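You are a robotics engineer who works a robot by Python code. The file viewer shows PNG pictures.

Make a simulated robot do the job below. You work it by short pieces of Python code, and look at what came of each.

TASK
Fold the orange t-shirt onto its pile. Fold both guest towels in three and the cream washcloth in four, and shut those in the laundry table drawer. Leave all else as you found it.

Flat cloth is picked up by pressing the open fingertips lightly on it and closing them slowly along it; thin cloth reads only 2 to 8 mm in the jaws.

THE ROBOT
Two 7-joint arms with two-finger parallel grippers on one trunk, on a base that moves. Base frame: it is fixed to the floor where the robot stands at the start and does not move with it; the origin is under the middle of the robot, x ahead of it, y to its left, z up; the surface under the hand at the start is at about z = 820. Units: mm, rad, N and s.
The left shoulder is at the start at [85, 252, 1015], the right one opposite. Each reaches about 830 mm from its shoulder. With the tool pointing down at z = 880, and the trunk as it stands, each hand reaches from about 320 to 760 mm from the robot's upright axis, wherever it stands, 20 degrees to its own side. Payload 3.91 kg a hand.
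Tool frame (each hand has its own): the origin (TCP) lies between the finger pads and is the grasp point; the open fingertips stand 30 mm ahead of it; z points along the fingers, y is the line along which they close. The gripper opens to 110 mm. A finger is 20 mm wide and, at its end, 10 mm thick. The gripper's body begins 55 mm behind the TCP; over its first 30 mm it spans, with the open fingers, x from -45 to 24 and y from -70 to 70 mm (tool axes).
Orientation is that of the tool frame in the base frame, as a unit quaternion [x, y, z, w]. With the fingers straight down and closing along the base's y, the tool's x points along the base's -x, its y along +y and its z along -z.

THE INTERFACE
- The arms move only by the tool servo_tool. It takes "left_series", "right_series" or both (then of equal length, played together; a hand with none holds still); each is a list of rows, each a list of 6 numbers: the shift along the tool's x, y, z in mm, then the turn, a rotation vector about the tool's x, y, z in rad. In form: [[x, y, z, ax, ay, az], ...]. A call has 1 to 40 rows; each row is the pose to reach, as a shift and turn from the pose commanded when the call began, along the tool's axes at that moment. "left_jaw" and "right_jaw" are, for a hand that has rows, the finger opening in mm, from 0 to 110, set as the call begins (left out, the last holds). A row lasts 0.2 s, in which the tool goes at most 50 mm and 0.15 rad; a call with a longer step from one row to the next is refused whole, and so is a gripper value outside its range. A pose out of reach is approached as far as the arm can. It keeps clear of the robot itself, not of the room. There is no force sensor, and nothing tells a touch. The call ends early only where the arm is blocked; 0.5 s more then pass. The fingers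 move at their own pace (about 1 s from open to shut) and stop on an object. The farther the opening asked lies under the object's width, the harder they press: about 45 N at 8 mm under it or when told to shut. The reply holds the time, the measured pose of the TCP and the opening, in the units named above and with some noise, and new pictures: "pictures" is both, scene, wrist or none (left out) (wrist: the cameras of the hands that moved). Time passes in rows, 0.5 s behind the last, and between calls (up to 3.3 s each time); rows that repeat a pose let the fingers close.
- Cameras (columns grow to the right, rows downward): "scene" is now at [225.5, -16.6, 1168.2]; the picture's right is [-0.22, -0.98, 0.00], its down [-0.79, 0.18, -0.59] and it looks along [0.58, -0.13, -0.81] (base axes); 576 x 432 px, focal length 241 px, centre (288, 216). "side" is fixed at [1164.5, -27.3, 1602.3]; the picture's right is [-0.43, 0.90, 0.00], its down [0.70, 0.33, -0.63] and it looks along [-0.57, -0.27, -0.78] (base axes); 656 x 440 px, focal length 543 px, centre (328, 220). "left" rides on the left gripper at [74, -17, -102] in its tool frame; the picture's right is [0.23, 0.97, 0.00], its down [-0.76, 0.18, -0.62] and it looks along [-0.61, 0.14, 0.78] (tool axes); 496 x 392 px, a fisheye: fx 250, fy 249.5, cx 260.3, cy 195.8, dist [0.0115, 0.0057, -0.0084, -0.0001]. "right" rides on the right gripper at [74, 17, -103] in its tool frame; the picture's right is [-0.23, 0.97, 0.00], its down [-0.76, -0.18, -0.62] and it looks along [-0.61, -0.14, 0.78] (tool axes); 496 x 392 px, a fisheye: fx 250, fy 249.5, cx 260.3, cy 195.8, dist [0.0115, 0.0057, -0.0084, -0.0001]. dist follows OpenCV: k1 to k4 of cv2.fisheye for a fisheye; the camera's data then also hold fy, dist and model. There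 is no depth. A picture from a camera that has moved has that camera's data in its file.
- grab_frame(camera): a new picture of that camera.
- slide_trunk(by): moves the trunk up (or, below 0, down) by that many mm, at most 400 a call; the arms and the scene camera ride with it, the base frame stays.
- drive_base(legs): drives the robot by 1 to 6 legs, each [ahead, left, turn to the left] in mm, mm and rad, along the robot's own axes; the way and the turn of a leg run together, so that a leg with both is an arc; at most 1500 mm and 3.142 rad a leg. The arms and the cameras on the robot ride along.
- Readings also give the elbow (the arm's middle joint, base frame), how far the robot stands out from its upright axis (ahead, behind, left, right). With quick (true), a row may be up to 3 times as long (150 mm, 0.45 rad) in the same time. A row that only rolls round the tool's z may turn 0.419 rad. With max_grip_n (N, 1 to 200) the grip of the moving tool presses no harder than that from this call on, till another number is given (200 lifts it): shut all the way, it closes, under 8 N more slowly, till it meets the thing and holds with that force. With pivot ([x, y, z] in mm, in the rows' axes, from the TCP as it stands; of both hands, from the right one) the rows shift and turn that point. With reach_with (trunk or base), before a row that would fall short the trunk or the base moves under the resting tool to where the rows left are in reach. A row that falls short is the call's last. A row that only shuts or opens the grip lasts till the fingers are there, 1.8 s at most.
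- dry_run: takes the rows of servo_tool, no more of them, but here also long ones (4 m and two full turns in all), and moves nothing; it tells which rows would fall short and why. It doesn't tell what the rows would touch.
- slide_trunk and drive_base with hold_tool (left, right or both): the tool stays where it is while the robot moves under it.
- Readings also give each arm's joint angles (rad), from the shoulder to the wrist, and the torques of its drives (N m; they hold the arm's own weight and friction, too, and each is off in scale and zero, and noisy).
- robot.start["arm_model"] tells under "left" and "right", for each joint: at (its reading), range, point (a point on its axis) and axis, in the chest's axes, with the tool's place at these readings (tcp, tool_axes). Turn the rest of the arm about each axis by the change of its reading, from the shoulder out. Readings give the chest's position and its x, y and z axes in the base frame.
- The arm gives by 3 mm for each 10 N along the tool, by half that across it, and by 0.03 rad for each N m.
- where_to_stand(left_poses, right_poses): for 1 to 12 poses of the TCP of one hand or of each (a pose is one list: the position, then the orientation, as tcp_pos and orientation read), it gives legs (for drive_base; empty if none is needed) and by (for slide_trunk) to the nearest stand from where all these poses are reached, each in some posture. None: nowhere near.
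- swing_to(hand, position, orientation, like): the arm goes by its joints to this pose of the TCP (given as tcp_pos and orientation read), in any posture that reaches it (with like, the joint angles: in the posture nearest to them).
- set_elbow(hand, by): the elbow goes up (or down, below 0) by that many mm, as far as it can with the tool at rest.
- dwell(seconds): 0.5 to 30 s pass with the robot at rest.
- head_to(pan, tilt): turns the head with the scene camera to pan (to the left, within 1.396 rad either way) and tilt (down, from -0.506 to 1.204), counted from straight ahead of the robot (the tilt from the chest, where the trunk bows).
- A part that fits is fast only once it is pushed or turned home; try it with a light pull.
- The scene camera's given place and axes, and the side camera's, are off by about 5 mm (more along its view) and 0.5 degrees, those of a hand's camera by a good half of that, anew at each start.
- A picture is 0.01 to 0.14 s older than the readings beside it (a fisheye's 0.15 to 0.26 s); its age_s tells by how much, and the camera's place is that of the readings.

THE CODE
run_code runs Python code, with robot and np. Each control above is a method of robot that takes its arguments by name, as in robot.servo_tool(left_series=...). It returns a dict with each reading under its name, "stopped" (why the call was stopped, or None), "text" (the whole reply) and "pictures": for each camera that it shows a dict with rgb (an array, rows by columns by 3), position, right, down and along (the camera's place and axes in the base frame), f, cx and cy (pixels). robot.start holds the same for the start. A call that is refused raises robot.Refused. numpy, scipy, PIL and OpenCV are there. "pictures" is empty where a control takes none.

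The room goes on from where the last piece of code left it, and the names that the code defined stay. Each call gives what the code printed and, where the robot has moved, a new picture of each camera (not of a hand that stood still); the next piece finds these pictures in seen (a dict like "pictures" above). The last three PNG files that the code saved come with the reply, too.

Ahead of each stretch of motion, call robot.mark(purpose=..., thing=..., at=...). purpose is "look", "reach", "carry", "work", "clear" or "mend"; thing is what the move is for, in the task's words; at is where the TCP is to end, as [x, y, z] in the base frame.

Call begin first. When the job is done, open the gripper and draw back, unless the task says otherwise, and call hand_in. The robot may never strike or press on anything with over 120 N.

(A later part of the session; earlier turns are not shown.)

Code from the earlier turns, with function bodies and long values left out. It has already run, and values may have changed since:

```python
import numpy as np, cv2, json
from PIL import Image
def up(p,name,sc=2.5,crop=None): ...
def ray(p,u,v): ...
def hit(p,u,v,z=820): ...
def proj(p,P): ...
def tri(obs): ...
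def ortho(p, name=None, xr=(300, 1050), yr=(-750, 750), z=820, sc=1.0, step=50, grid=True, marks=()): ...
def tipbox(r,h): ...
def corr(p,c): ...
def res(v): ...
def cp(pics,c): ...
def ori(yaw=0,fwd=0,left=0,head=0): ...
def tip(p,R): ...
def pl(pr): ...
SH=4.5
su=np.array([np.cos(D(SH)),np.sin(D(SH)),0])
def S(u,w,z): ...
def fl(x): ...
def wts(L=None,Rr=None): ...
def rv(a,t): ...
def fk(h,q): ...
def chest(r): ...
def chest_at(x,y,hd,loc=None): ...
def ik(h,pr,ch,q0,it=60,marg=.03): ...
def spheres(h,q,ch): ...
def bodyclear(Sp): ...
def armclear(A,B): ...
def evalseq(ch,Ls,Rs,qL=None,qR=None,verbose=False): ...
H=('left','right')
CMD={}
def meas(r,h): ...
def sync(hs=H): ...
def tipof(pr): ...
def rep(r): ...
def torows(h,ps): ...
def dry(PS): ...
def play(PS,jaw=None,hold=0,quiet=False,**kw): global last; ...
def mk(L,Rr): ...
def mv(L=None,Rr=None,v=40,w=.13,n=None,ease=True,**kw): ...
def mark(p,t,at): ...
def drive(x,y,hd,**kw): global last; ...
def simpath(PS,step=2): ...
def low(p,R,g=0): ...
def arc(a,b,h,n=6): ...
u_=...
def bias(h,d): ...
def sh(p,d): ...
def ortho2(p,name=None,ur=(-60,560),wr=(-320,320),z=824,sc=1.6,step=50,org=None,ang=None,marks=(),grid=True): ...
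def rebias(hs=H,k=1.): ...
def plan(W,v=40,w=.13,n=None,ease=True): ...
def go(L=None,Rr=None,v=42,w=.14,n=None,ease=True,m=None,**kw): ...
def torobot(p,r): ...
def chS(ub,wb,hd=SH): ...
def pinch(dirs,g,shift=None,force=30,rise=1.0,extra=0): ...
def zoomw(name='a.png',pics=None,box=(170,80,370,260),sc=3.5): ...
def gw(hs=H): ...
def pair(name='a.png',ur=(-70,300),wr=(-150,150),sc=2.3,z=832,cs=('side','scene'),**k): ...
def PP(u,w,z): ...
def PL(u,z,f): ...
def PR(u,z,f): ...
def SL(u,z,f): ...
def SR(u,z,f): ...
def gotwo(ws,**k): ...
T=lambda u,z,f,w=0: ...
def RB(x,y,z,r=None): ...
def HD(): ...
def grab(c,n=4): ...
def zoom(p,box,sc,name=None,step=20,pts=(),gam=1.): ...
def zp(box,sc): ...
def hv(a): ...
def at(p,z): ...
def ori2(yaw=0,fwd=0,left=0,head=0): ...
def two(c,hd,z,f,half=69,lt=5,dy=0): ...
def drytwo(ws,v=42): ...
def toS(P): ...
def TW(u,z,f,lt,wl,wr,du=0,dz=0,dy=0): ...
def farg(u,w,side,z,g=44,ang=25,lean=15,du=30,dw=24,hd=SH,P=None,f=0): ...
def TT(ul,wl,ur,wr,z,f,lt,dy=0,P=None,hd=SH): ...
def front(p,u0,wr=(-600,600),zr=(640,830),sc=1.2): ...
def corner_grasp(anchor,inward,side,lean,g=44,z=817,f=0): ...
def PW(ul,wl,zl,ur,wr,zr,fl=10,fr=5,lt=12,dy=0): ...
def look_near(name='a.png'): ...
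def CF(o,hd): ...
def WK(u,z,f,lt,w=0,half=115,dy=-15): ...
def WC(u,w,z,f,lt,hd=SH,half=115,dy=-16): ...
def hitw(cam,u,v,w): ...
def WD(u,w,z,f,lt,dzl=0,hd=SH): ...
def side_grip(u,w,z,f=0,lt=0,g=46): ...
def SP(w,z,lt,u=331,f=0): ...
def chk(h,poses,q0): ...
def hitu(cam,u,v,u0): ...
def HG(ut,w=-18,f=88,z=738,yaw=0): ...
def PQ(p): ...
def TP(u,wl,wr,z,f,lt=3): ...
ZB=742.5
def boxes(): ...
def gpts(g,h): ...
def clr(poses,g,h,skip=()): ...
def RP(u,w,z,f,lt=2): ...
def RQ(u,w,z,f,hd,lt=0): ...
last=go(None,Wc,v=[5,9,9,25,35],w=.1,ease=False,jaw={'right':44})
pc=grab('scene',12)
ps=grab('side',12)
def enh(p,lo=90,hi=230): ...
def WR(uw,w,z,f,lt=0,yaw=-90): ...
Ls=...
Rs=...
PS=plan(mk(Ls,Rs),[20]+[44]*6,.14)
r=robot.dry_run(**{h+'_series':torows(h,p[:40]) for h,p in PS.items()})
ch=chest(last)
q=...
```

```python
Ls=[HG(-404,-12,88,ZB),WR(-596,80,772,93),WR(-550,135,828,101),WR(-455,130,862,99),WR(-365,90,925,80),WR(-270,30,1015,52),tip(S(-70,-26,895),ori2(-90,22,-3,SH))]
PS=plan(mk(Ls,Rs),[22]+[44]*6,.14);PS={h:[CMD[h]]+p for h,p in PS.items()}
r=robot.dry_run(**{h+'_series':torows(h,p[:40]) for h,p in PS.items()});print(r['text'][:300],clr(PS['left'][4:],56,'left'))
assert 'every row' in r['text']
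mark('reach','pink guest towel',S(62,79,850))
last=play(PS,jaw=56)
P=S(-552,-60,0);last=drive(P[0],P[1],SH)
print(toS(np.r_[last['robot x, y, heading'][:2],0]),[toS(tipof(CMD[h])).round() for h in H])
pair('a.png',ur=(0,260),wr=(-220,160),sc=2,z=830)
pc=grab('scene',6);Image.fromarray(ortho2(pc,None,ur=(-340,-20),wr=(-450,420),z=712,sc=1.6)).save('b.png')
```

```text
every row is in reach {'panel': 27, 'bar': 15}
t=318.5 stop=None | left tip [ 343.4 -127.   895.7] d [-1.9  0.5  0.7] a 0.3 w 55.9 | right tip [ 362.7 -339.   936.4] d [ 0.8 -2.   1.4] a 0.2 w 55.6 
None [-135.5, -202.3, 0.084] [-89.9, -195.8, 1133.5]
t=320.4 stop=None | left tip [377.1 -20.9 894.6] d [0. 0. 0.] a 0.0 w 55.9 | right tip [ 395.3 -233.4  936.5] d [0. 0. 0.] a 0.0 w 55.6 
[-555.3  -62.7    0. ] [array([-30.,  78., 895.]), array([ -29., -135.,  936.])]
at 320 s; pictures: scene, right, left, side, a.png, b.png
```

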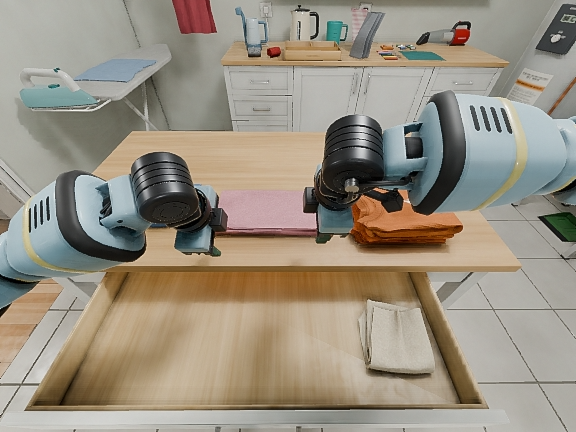

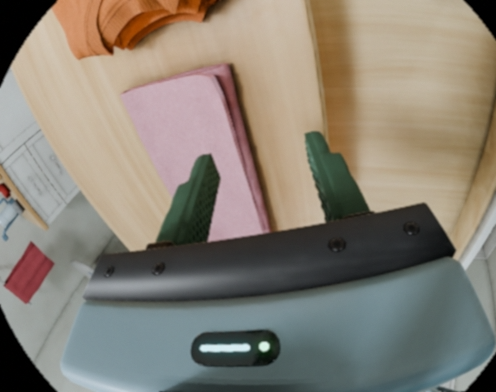

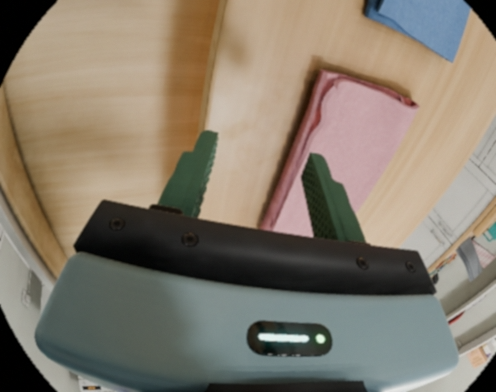

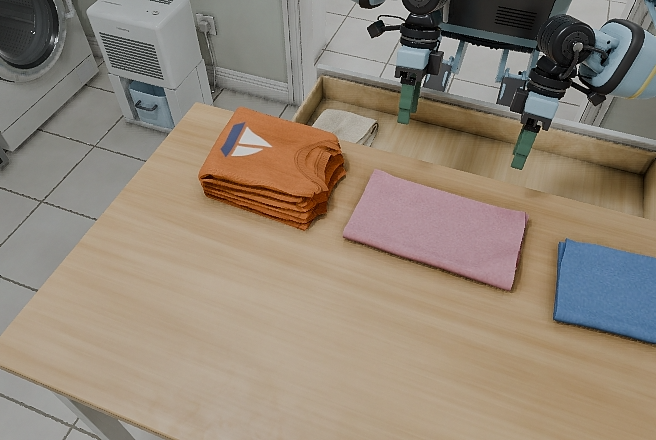

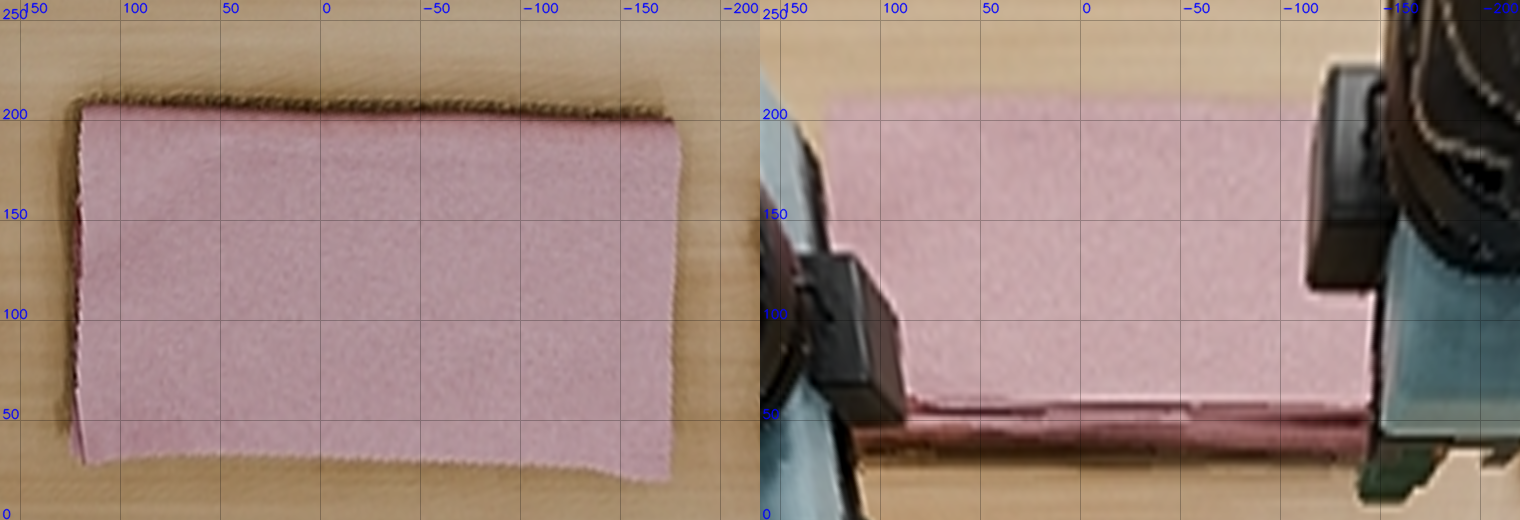

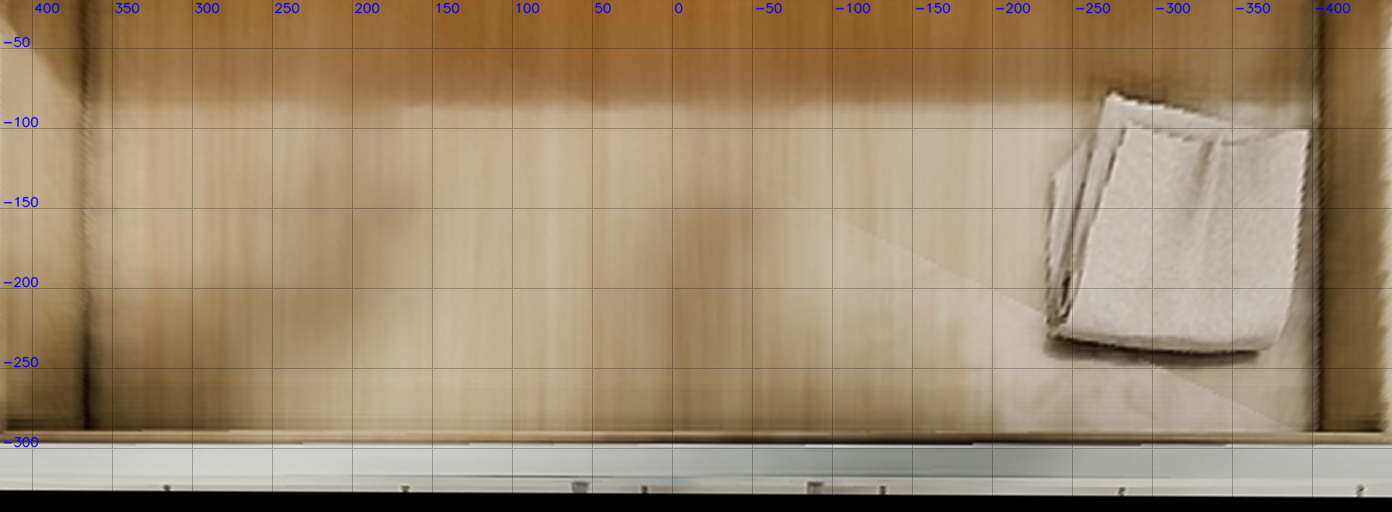

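```python
l=grab('left',6);r=grab('right',6)
Image.fromarray(np.hstack([ortho2(l,None,ur=(0,120),wr=(0,160),z=827,sc=4.5,step=20),ortho2(r,None,ur=(0,120),wr=(-210,-50),z=827,sc=4.5,step=20)])).save('a.png')
def TQ(u,wc,z,f,half=105,lt=3,hd=0): return two(S(u,wc,0),SH+hd,z,f,half,lt,0)
lay=[TQ(86,-26,850,12,hd=-1.5),TQ(100,-30,915,28,lt=6,hd=-1),TQ(60,-45,962,38,lt=9),TQ(-70,-75,962,40,lt=9),TQ(-125,-88,905,40,lt=6),TQ(-128,-88,835,42),TQ(-160,-88,800,40),TQ(-188,-88,765,30),TQ(-205,-88,730,15),TQ(-225,-88,738,5)]
PS=plan(mk([a[0] for a in lay],[a[1] for a in lay]),40,.14);r_=robot.dry_run(**{h+'_series':torows(h,p[:40]) for h,p in PS.items()});print(len(PS['left']),r_['text'][:400],simpath(PS))
print([clr([a[0]],12,'left') for a in lay[-5:]],[clr([a[0]],50,'left') for a in lay[-2:]],clr(PS['right'],12,'right'))
```

```text
22 right hand would fall short: row 14, 16, 17 (row 14: joint 4, 7 at its end (1 is at the shoulder); short by 27.0 mm and 0.017 rad; another posture of the arm reaches the last pose; with reach_with the robot looks for a place from which the rows are in reach) (36, 68, 62)
[{}, {}, {'panel': 21, 'fwall': 33}, {'panel': 11, 'fwall': 23, 'floor': 19}, {'panel': 28, 'floor': 30}] [{'panel': 11, 'fwall': 23, 'floor': 14}, {'panel': 28, 'fwall': 23, 'floor': 28}] {'panel': 11, 'fwall': 23, 'floor': 19, 'top': 27}
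at 320 s; pictures: scene, side, a.png
```

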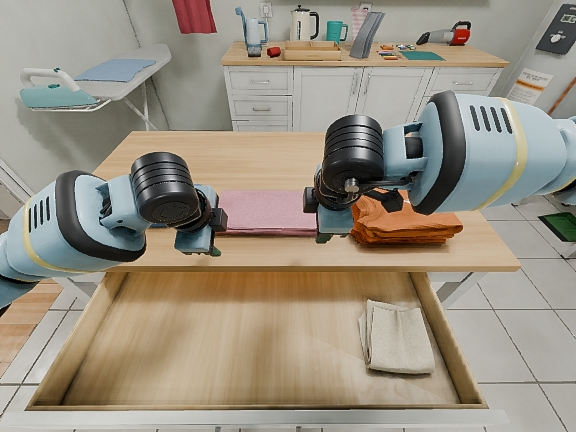

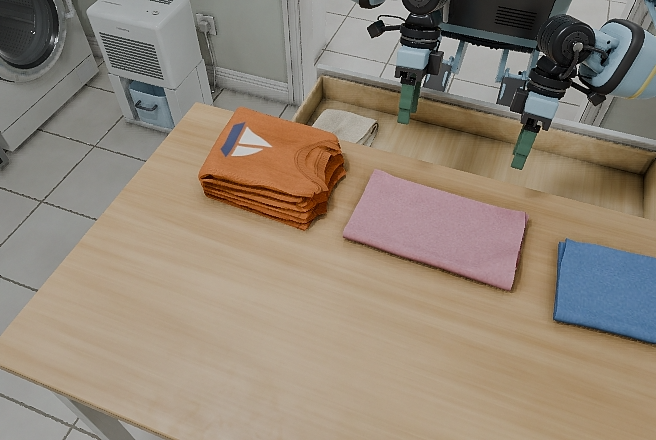

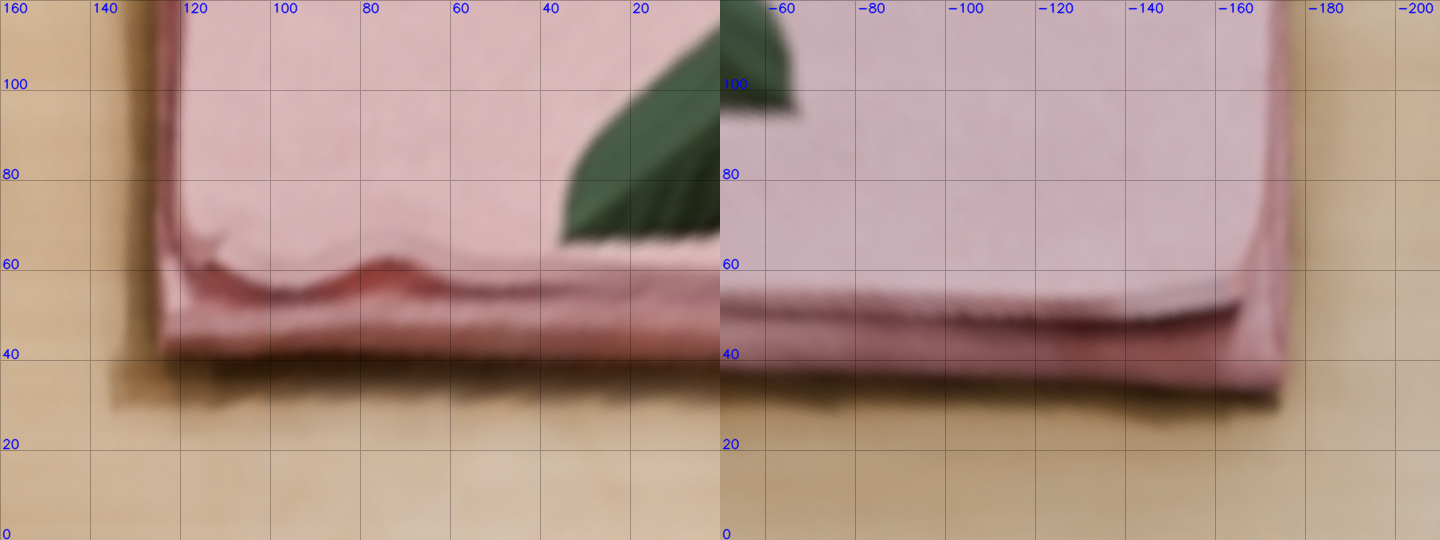

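```python
hdp=SH-1.6
gl=low(S(61,79,817),ori2(-90,6,-2,hdp),56);gr=low(S(55,-130,817),ori2(90,6,2,hdp),56)
last=gotwo([(u_(sh(gl,-su*8),48),u_(sh(gr,-su*8),52)),(u_(gl,22),u_(gr,22)),(gl,gr)],v=[38,20,9],m=('reach','pink guest towel'))
w0=gw()
d=hv(hdp)+np.array([0,0,-.09])
pinch({'left':d,'right':d},54,shift=19,force=40,rise=0)
w1=gw()
zoomw('a.png',w0,box=(130,30,410,260),sc=2.7);zoomw('b.png',w1,box=(130,30,410,260),sc=2.7)
```

```text
t=322.1 stop=None | left tip [468.5 -13.3 824.6] d [ 0.4 -0.5  3.5] a 0.7 w 55.9 | right tip [ 478.8 -220.4  824.9] d [0.2 1.1 3.8] a 0.6 w 55.6 
t=325.8 stop=None | left tip [486.7 -12.4 826.6] d [-0.3 -0.8  7.2] a 0.4 w 24.5 | right tip [ 494.2 -218.8  826.5] d [-3.1  1.5  7.1] a 0.5 w 21.6 
t=327.0 stop=None | left tip [488.7 -11.9 829.6] d [ 0.8 -0.2 10.3] a 0.3 w 7.0 | right tip [ 496.5 -217.6  828.3] d [-1.9  2.4  9. ] a 1.0 w 8.8
at 327 s; pictures: scene, right, left, side, a.png, b.png
```

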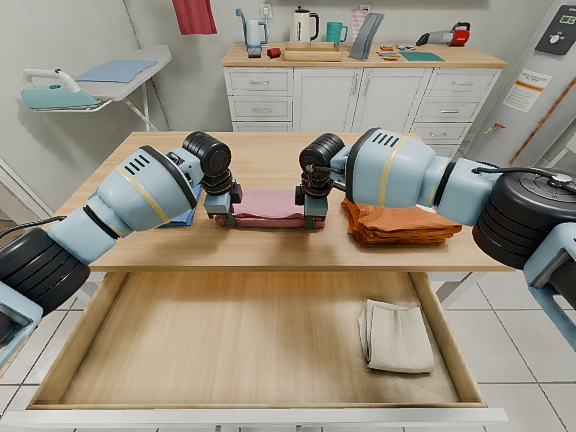

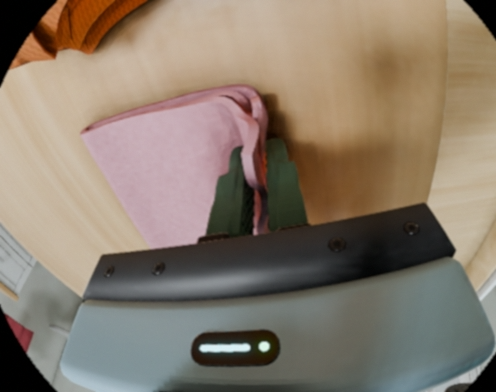

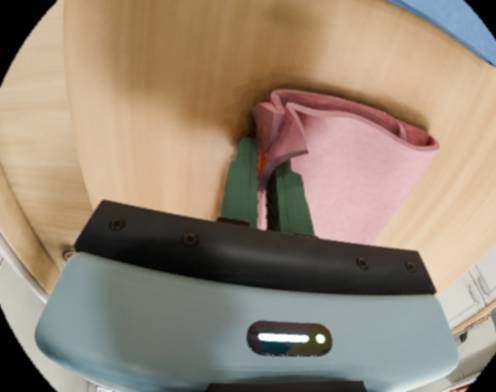

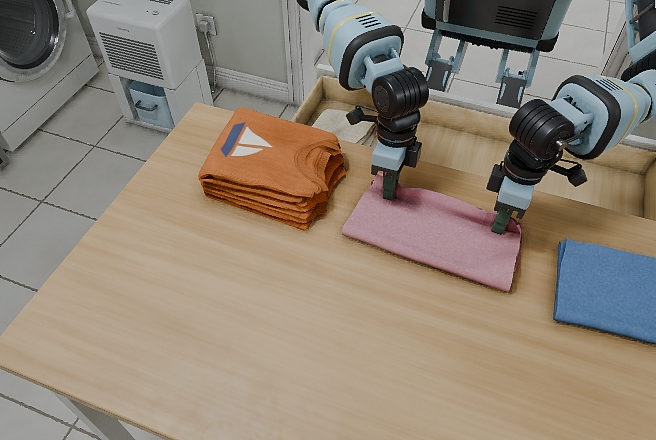

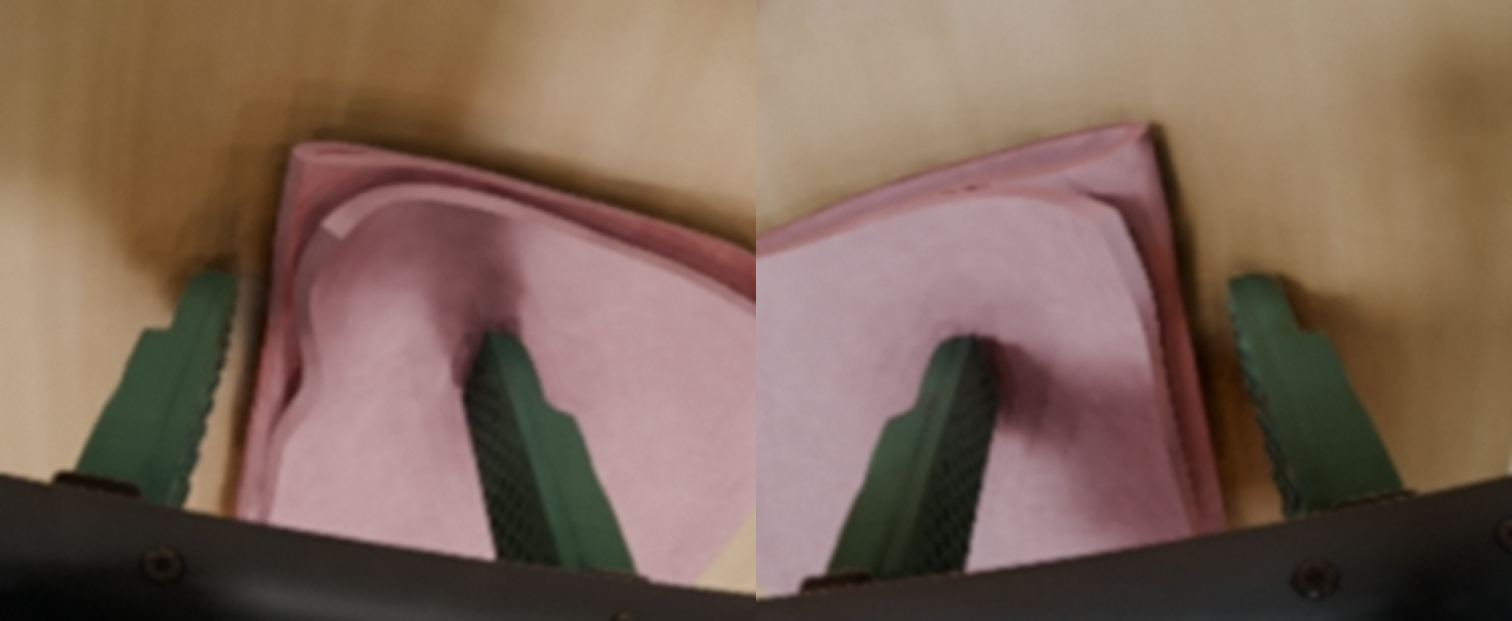

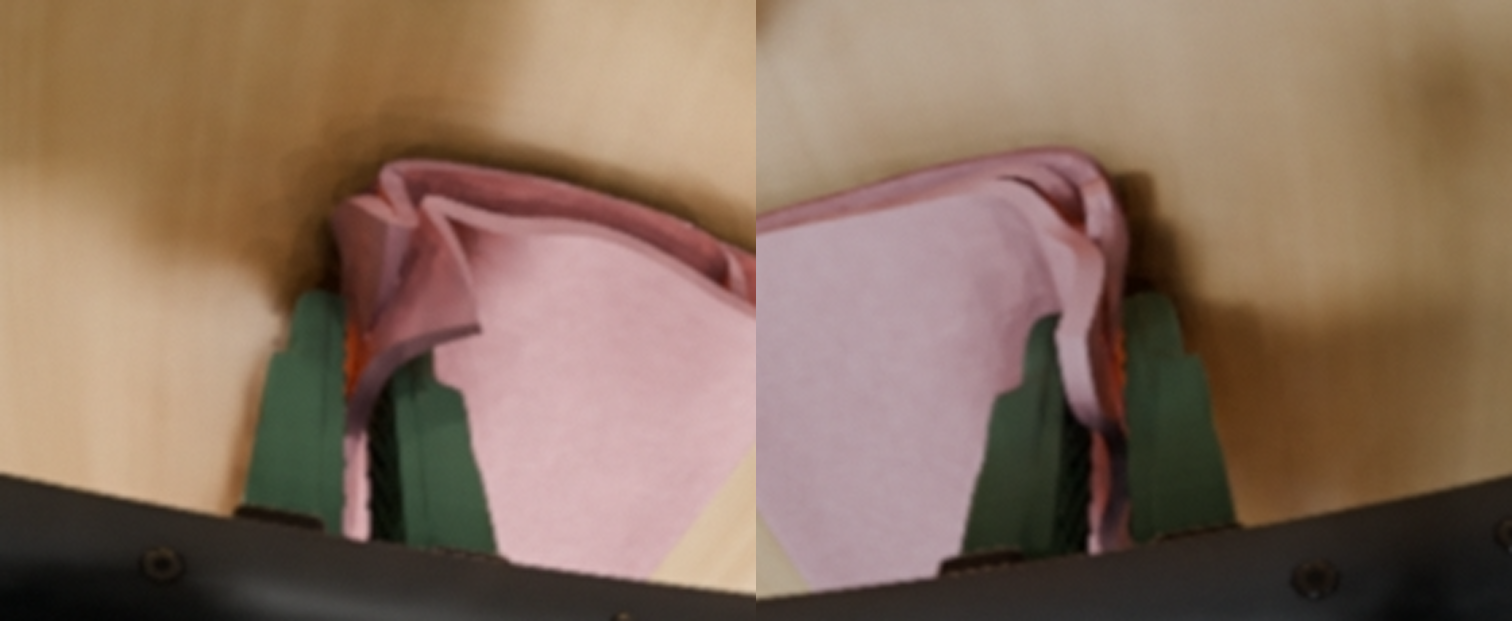

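```python
mid=(tipof(CMD['left'])+tipof(CMD['right']))/2;print(toS(mid),np.linalg.norm(tipof(CMD['left'])-tipof(CMD['right'])))
def TQ(u,wc,z,f,half=104.5,lt=2,hd=0): return two(S(u,wc,0),SH+hd,z,f,half,lt,0)
last=gotwo([TQ(82,-25.5,858,12,hd=-1.6),TQ(96,-28,915,25,lt=3,hd=-1),TQ(78,-36,962,30,lt=4)],v=[16,26,30],m=('carry','pink guest towel'))
w1=gw();zoomw('a.png',w1,box=(110,0,430,260),sc=2.4)
zoom(grab('side',2),(320,100,560,300),4,'b.png');zoom(grab('scene',2),(170,120,370,260),5,'c.png')
```

```text
[ 78.  -26.1 819.3] 209.08610666421626
t=328.9 stop=None | left tip [485.9 -21.1 962.4] d [0.3 0.6 0.4] a 0.2 w 6.9 | right tip [ 504.4 -228.6  961. ] d [ 2.6  1.4 -0.9] a 0.4 w 6.4
at 331 s; pictures: scene, right, left, side, a.png, b.png, c.png
```

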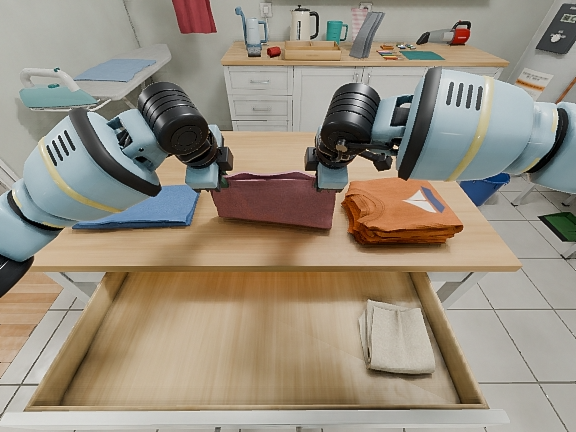

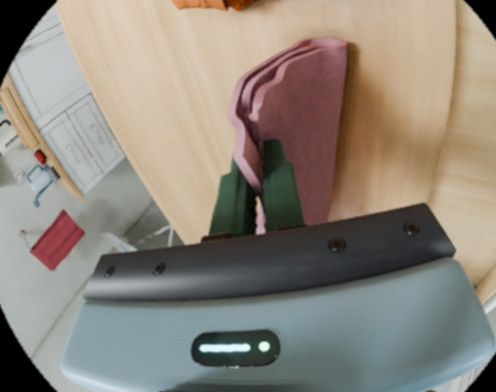

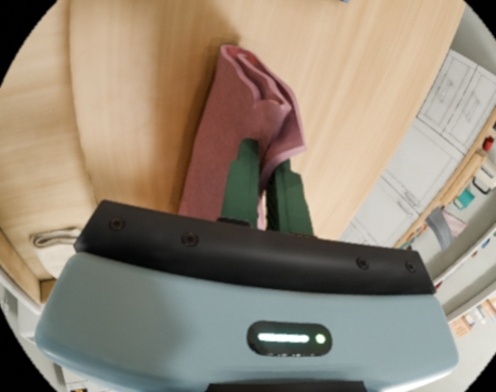

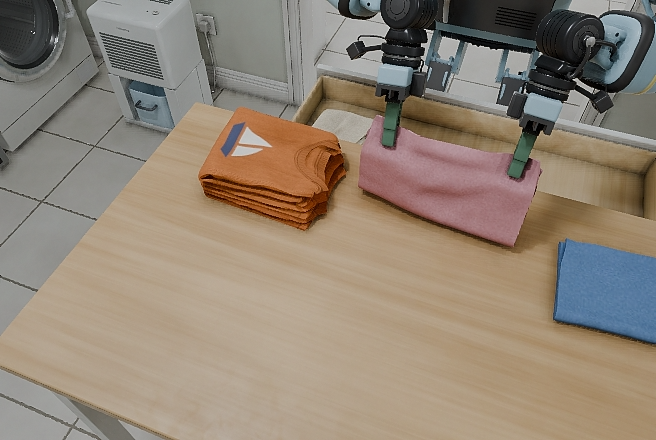

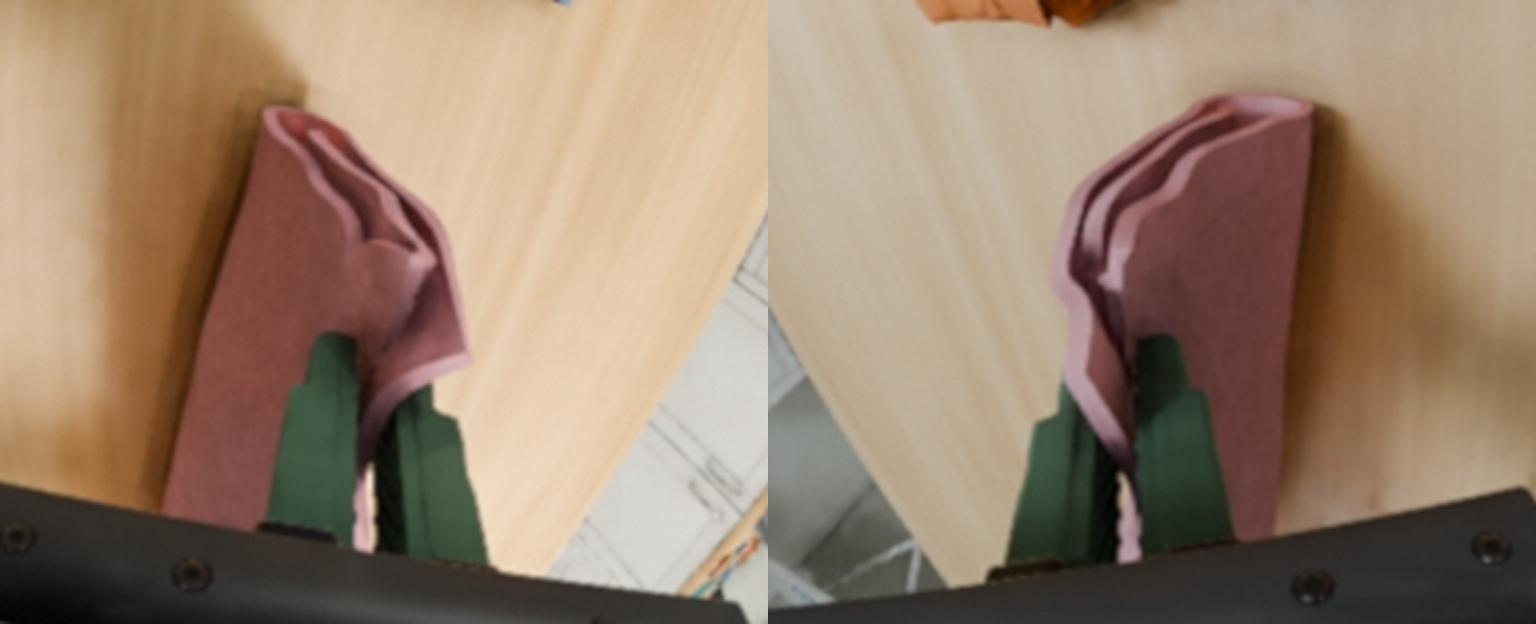

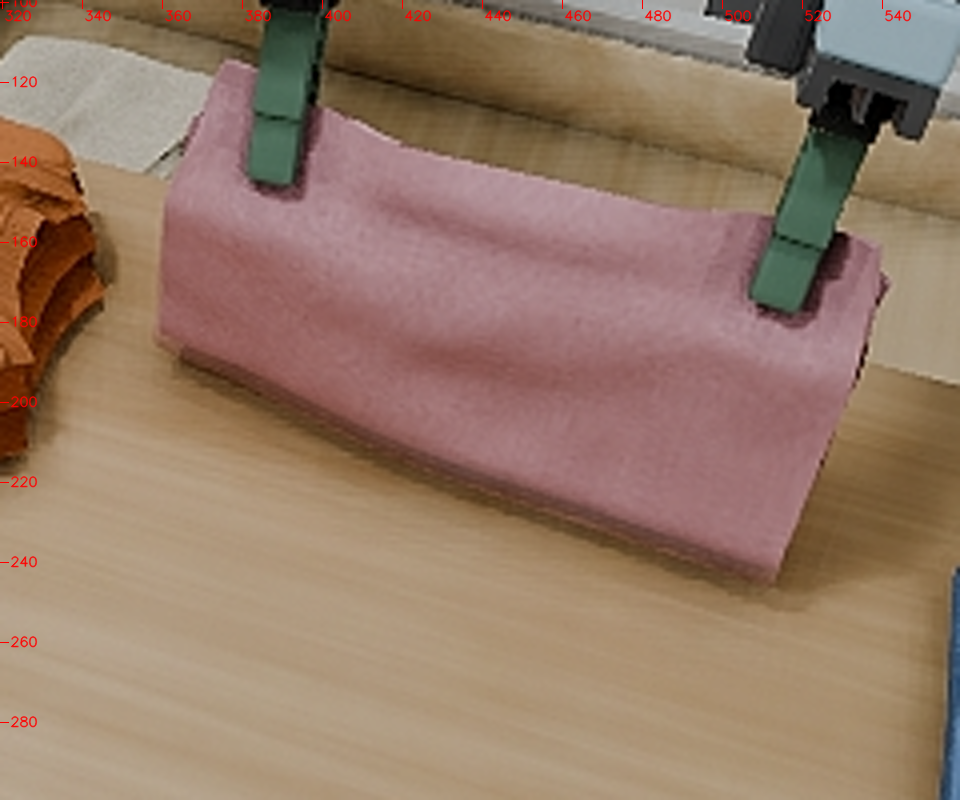

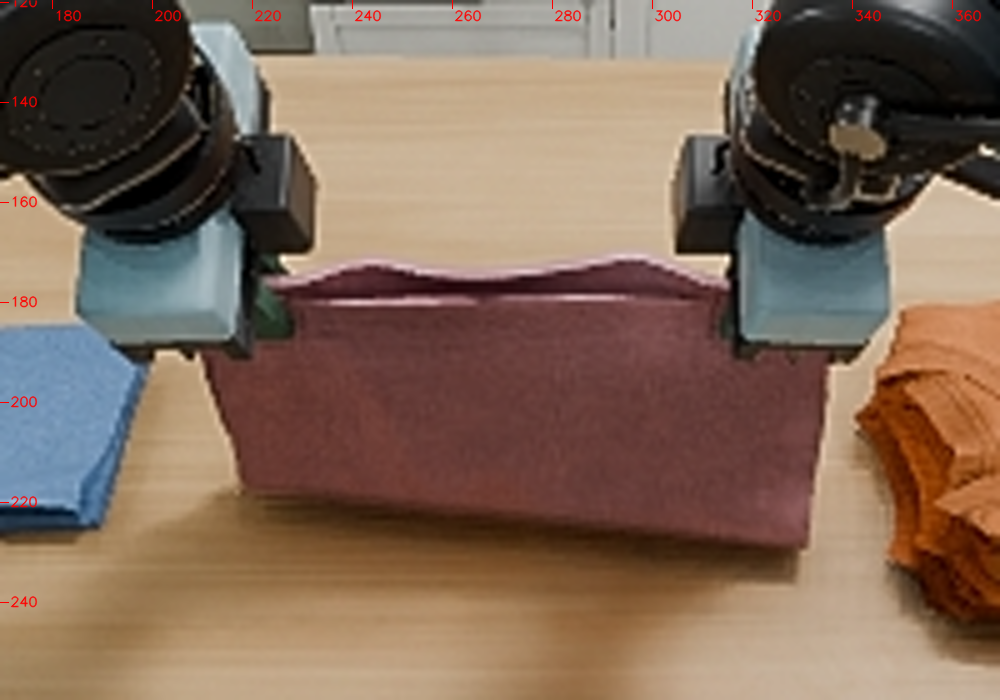

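```python
ps=grab('side',1);pc=grab('scene',1);l=grab('left',1);r=grab('right',1)
zoom(ps,(340,160,540,270),5,'b.png');zoom(pc,(200,195,350,245),7,'c.png')
for nm,obs in [('L',[(pc,218,217),(ps,513,244)]),('R',[(pc,331,229),(ps,360,184)])]:
    t=tri(obs);print(nm,toS(t[0]).round(1),t[1])
Wa=[TQ(-10,-70,972,29,lt=3),TQ(-88,-87,945,27),TQ(-100,-88,872,34,lt=0)]
Wb=[TQ(-116,-88,842,37,lt=0),TQ(-148,-88,815,37,lt=0),TQ(-178,-88,782,31,lt=0)]
Wc=[TQ(-198,-88,752,23),TQ(-208,-88,730,14),TQ(-226,-88,738,5)]
lay=Wa+Wb+Wc
PS=plan(mk([a[0] for a in lay],[a[1] for a in lay]),35,.14);r_=robot.dry_run(**{h+'_series':torows(h,p[:40]) for h,p in PS.items()});print(len(PS['left']),r_['text'][:400],simpath(PS),clr(PS['right'],10,'right'))
```

```text
L [102.9 113.9 822.8] [4.0, 4.0]
R [  61.9 -187.2  821. ] [2.7, 2.7]
16 every row is in reach (11, 92, 49) {'panel': 10, 'fwall': 24, 'floor': 20}
at 332 s; pictures: scene, side, b.png, c.png
```

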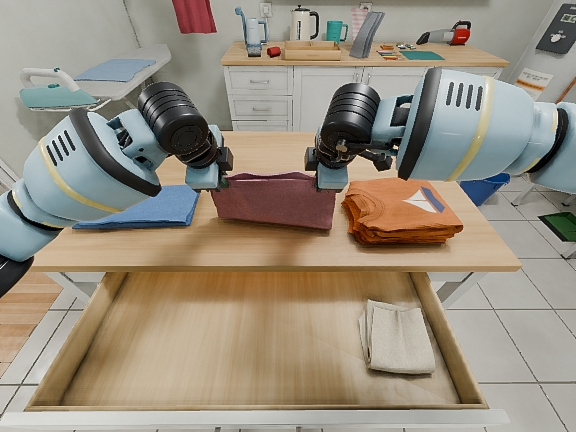

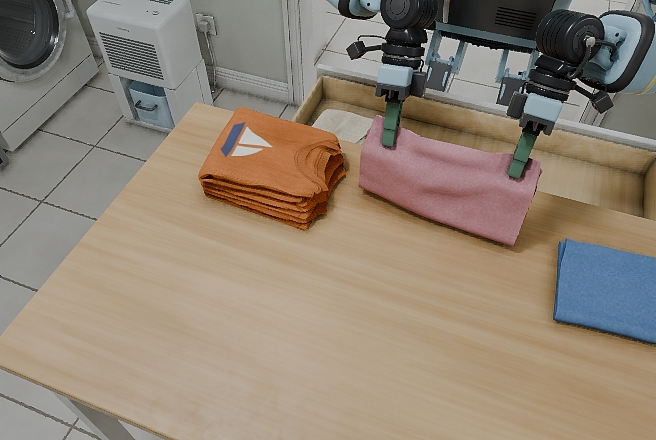

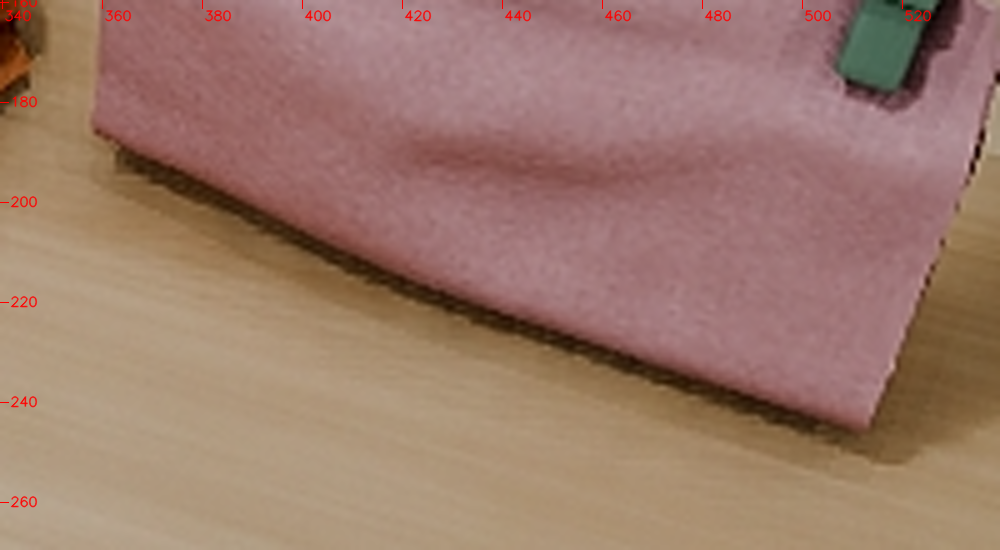

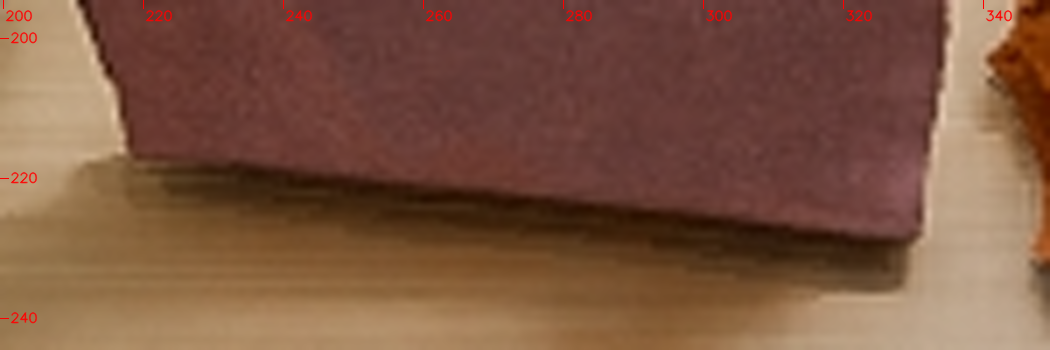

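```python
Wa=[TQ(20,-42,976,30,lt=3),TQ(-48,-62,974,29,lt=3),TQ(-86,-84,940,29),TQ(-85,-88,862,37,lt=0)]
last=gotwo(Wa,v=30,m=('carry','pink guest towel'))
Wb=[TQ(-112,-88,843,38,lt=0),TQ(-146,-88,817,36,lt=0),TQ(-174,-88,789,31,lt=0),TQ(-186,-88,773,27,lt=0)]
PS={'left':[a[0] for a in Wb],'right':[a[1] for a in Wb]};r_=robot.dry_run(**{h+'_series':torows(h,p) for h,p in PS.items()});assert 'every row' in r_['text'],r_['text']
last=play(PS)
w1=gw();zoomw('a.png',w1,box=(90,0,430,260),sc=2.3)
zoom(grab('side',2),(320,60,560,220),4.5,'b.png');zoom(grab('scene',2),(160,240,450,420),4.5,'c.png')
```

```text
t=334.8 stop=None | left tip [327.9 -87.5 862.8] d [ 0.8 -1.2  0.8] a 0.3 w 6.9 | right tip [ 347.1 -294.   859.6] d [ 3.5  0.8 -2.4] a 0.3 w 6.5 
t=336.6 stop=None | left tip [230.4 -97.7 773.6] d [ 3.8 -3.4  0.6] a 0.3 w 6.6 | right tip [ 243.2 -300.1  771.5] d [ 0.3  2.6 -1.5] a 0.2 w 6.4
at 337 s; pictures: scene, right, left, side, a.png, b.png, c.png
```

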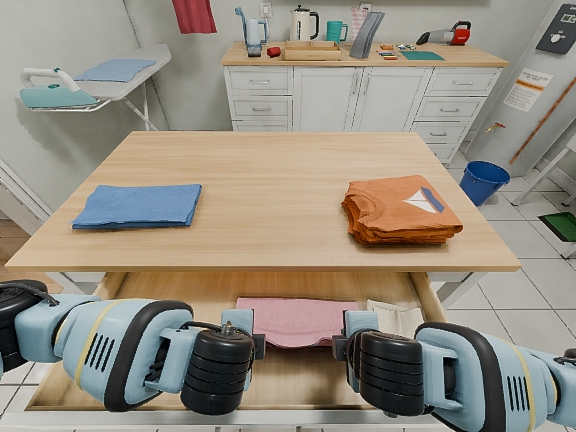

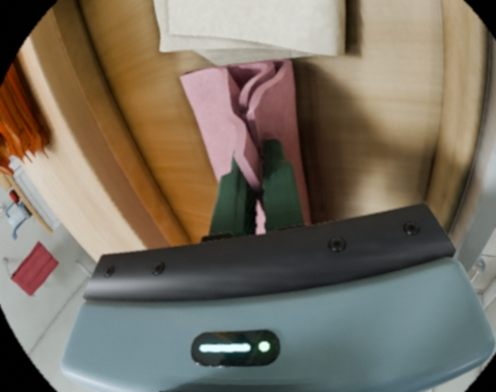

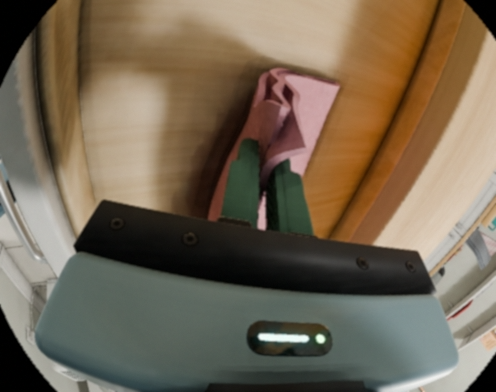

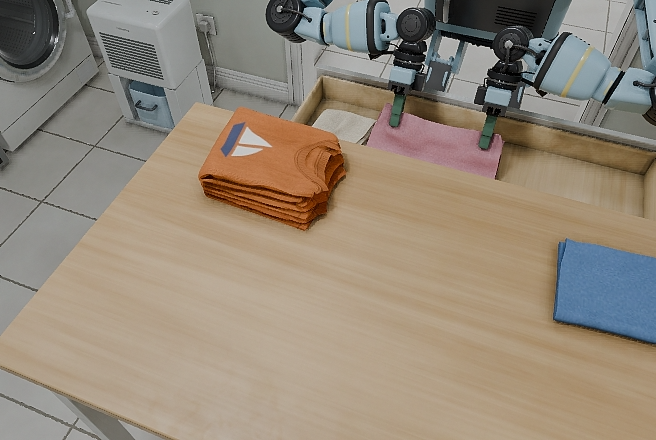

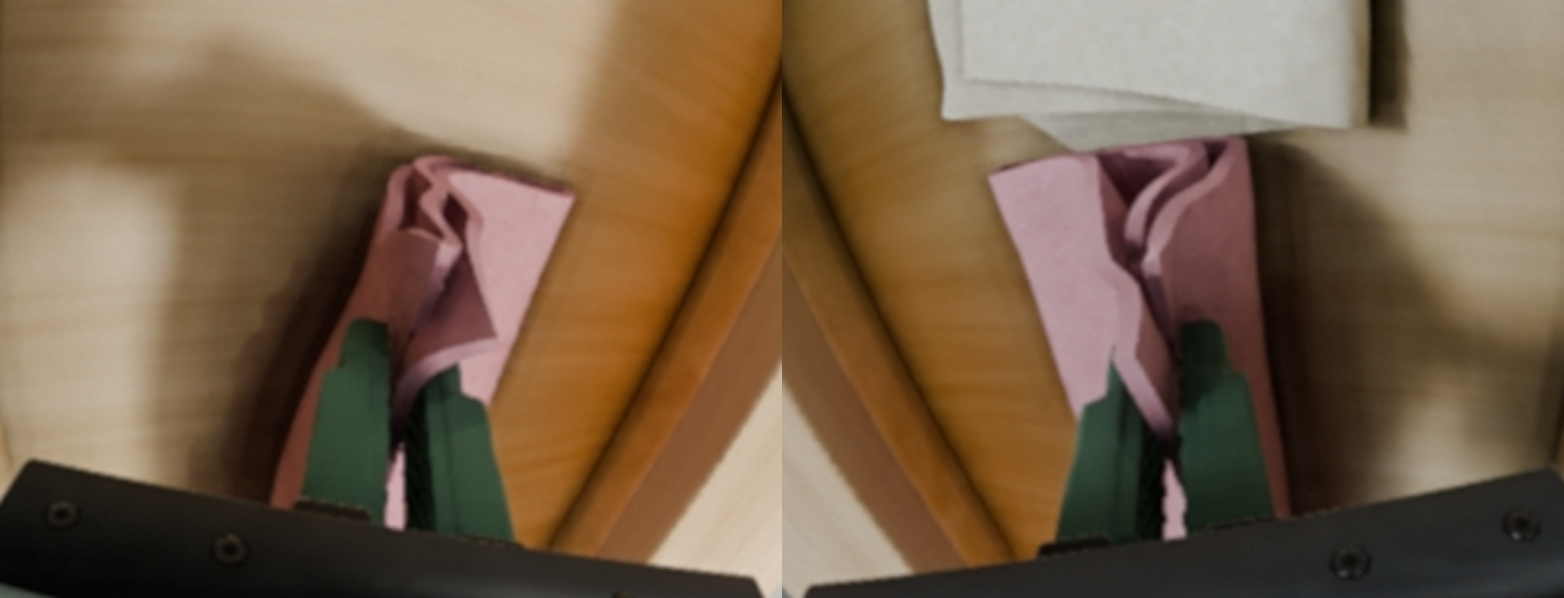

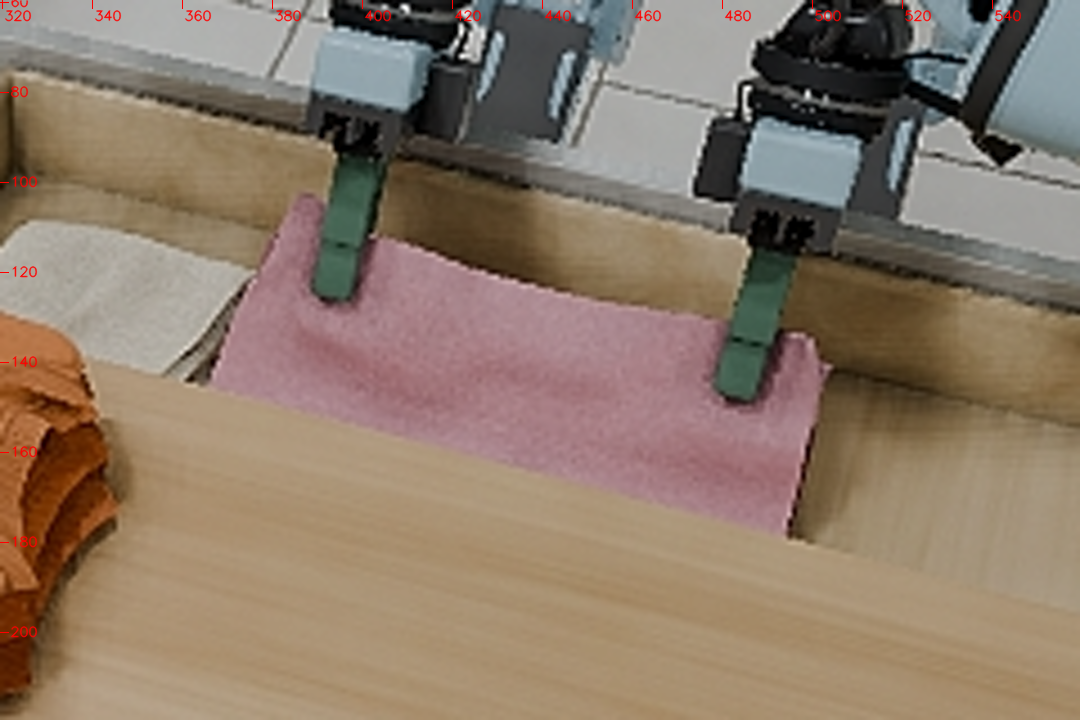

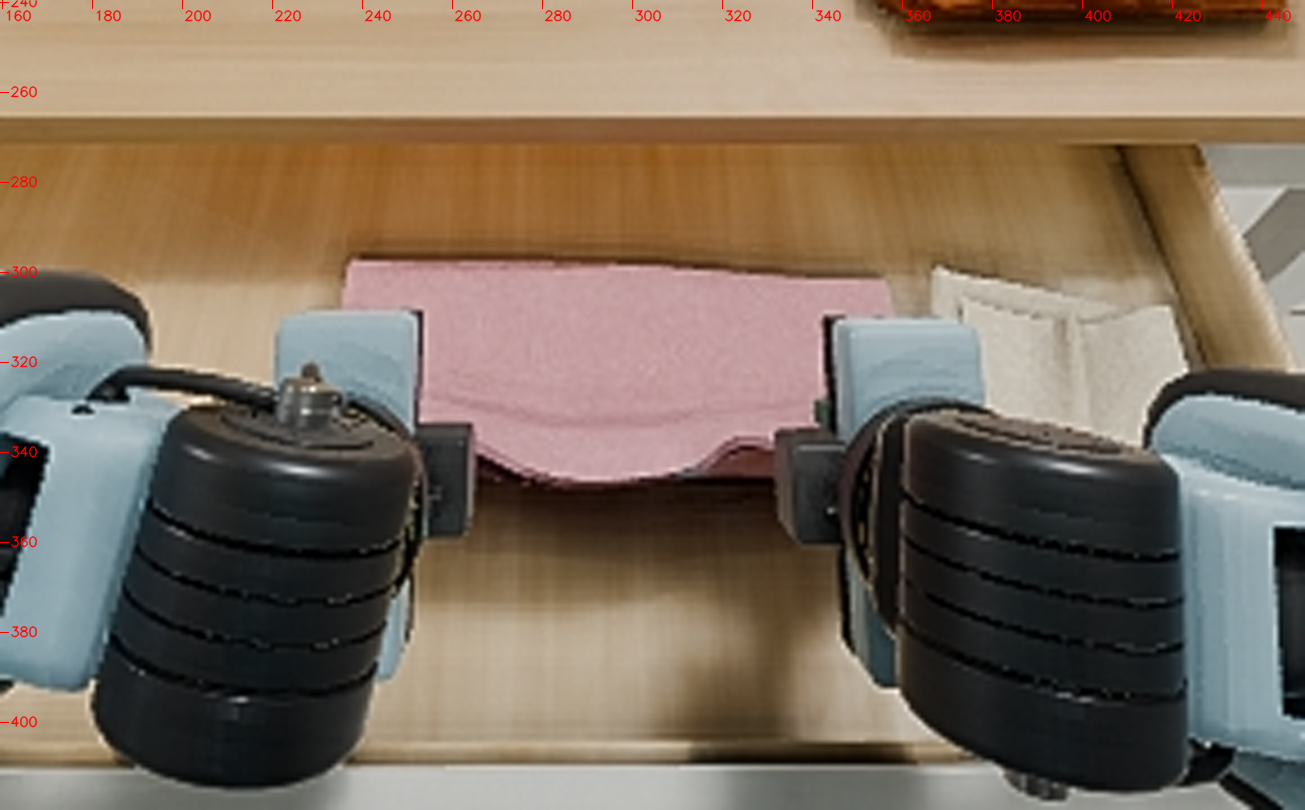

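```python
pc=grab('scene',3);a=toS(hit(pc,237,297,716));b=toS(hit(pc,356,301.5,716));print(a.round(),b.round())
uf=(a[0]+b[0])/2;ut=max(uf-134,-218);print(ut)
Wc=[TQ((ut-186)/2-3,-88,752,20,lt=0),TQ(ut,-88,730,11,lt=0)]
Wd=[TQ(ut-2,-88,733,9,lt=0),TQ(ut-14,-88,736,4,lt=0),TQ(ut-24,-88,741,0,lt=0),TQ(ut-26,-88,765,0,lt=0)]
print(clr([w[0] for w in Wc],8,'left'),[clr([w[0]],46,'left') for w in Wd])
lay=Wc+Wd
PS=plan(mk([a[0] for a in lay],[a[1] for a in lay]),15,.1);r_=robot.dry_run(**{h+'_series':torows(h,p[:40]) for h,p in PS.items()});print(len(PS['left']),r_['text'][:400])
last=gotwo(Wc,v=18,m=('carry','pink guest towel'))
w1=gw();zoomw('a.png',w1,box=(90,0,430,260),sc=2.3)
zoom(grab('side',2),(320,60,560,220),4.5,'b.png')
```

```text
[-74.  57. 716.] [ -87. -242.  716.]
-214.7
{'panel': 14, 'fwall': 30, 'floor': 21} [{'panel': 20, 'fwall': 30, 'floor': 22}, {'panel': 29, 'fwall': 22, 'floor': 28}, {'panel': 24, 'fwall': 14, 'floor': 35}, {'panel': 23, 'fwall': 20}]
8 every row is in reach
t=338.5 stop=None | left tip [197.8 -97.9 731.3] d [-0.2 -1.2  1.3] a 0.4 w 6.6 | right tip [ 216.3 -301.9  729.8] d [ 1.9  3.1 -0.2] a 0.2 w 6.1
at 339 s; pictures: scene, right, left, side, a.png, b.png
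```

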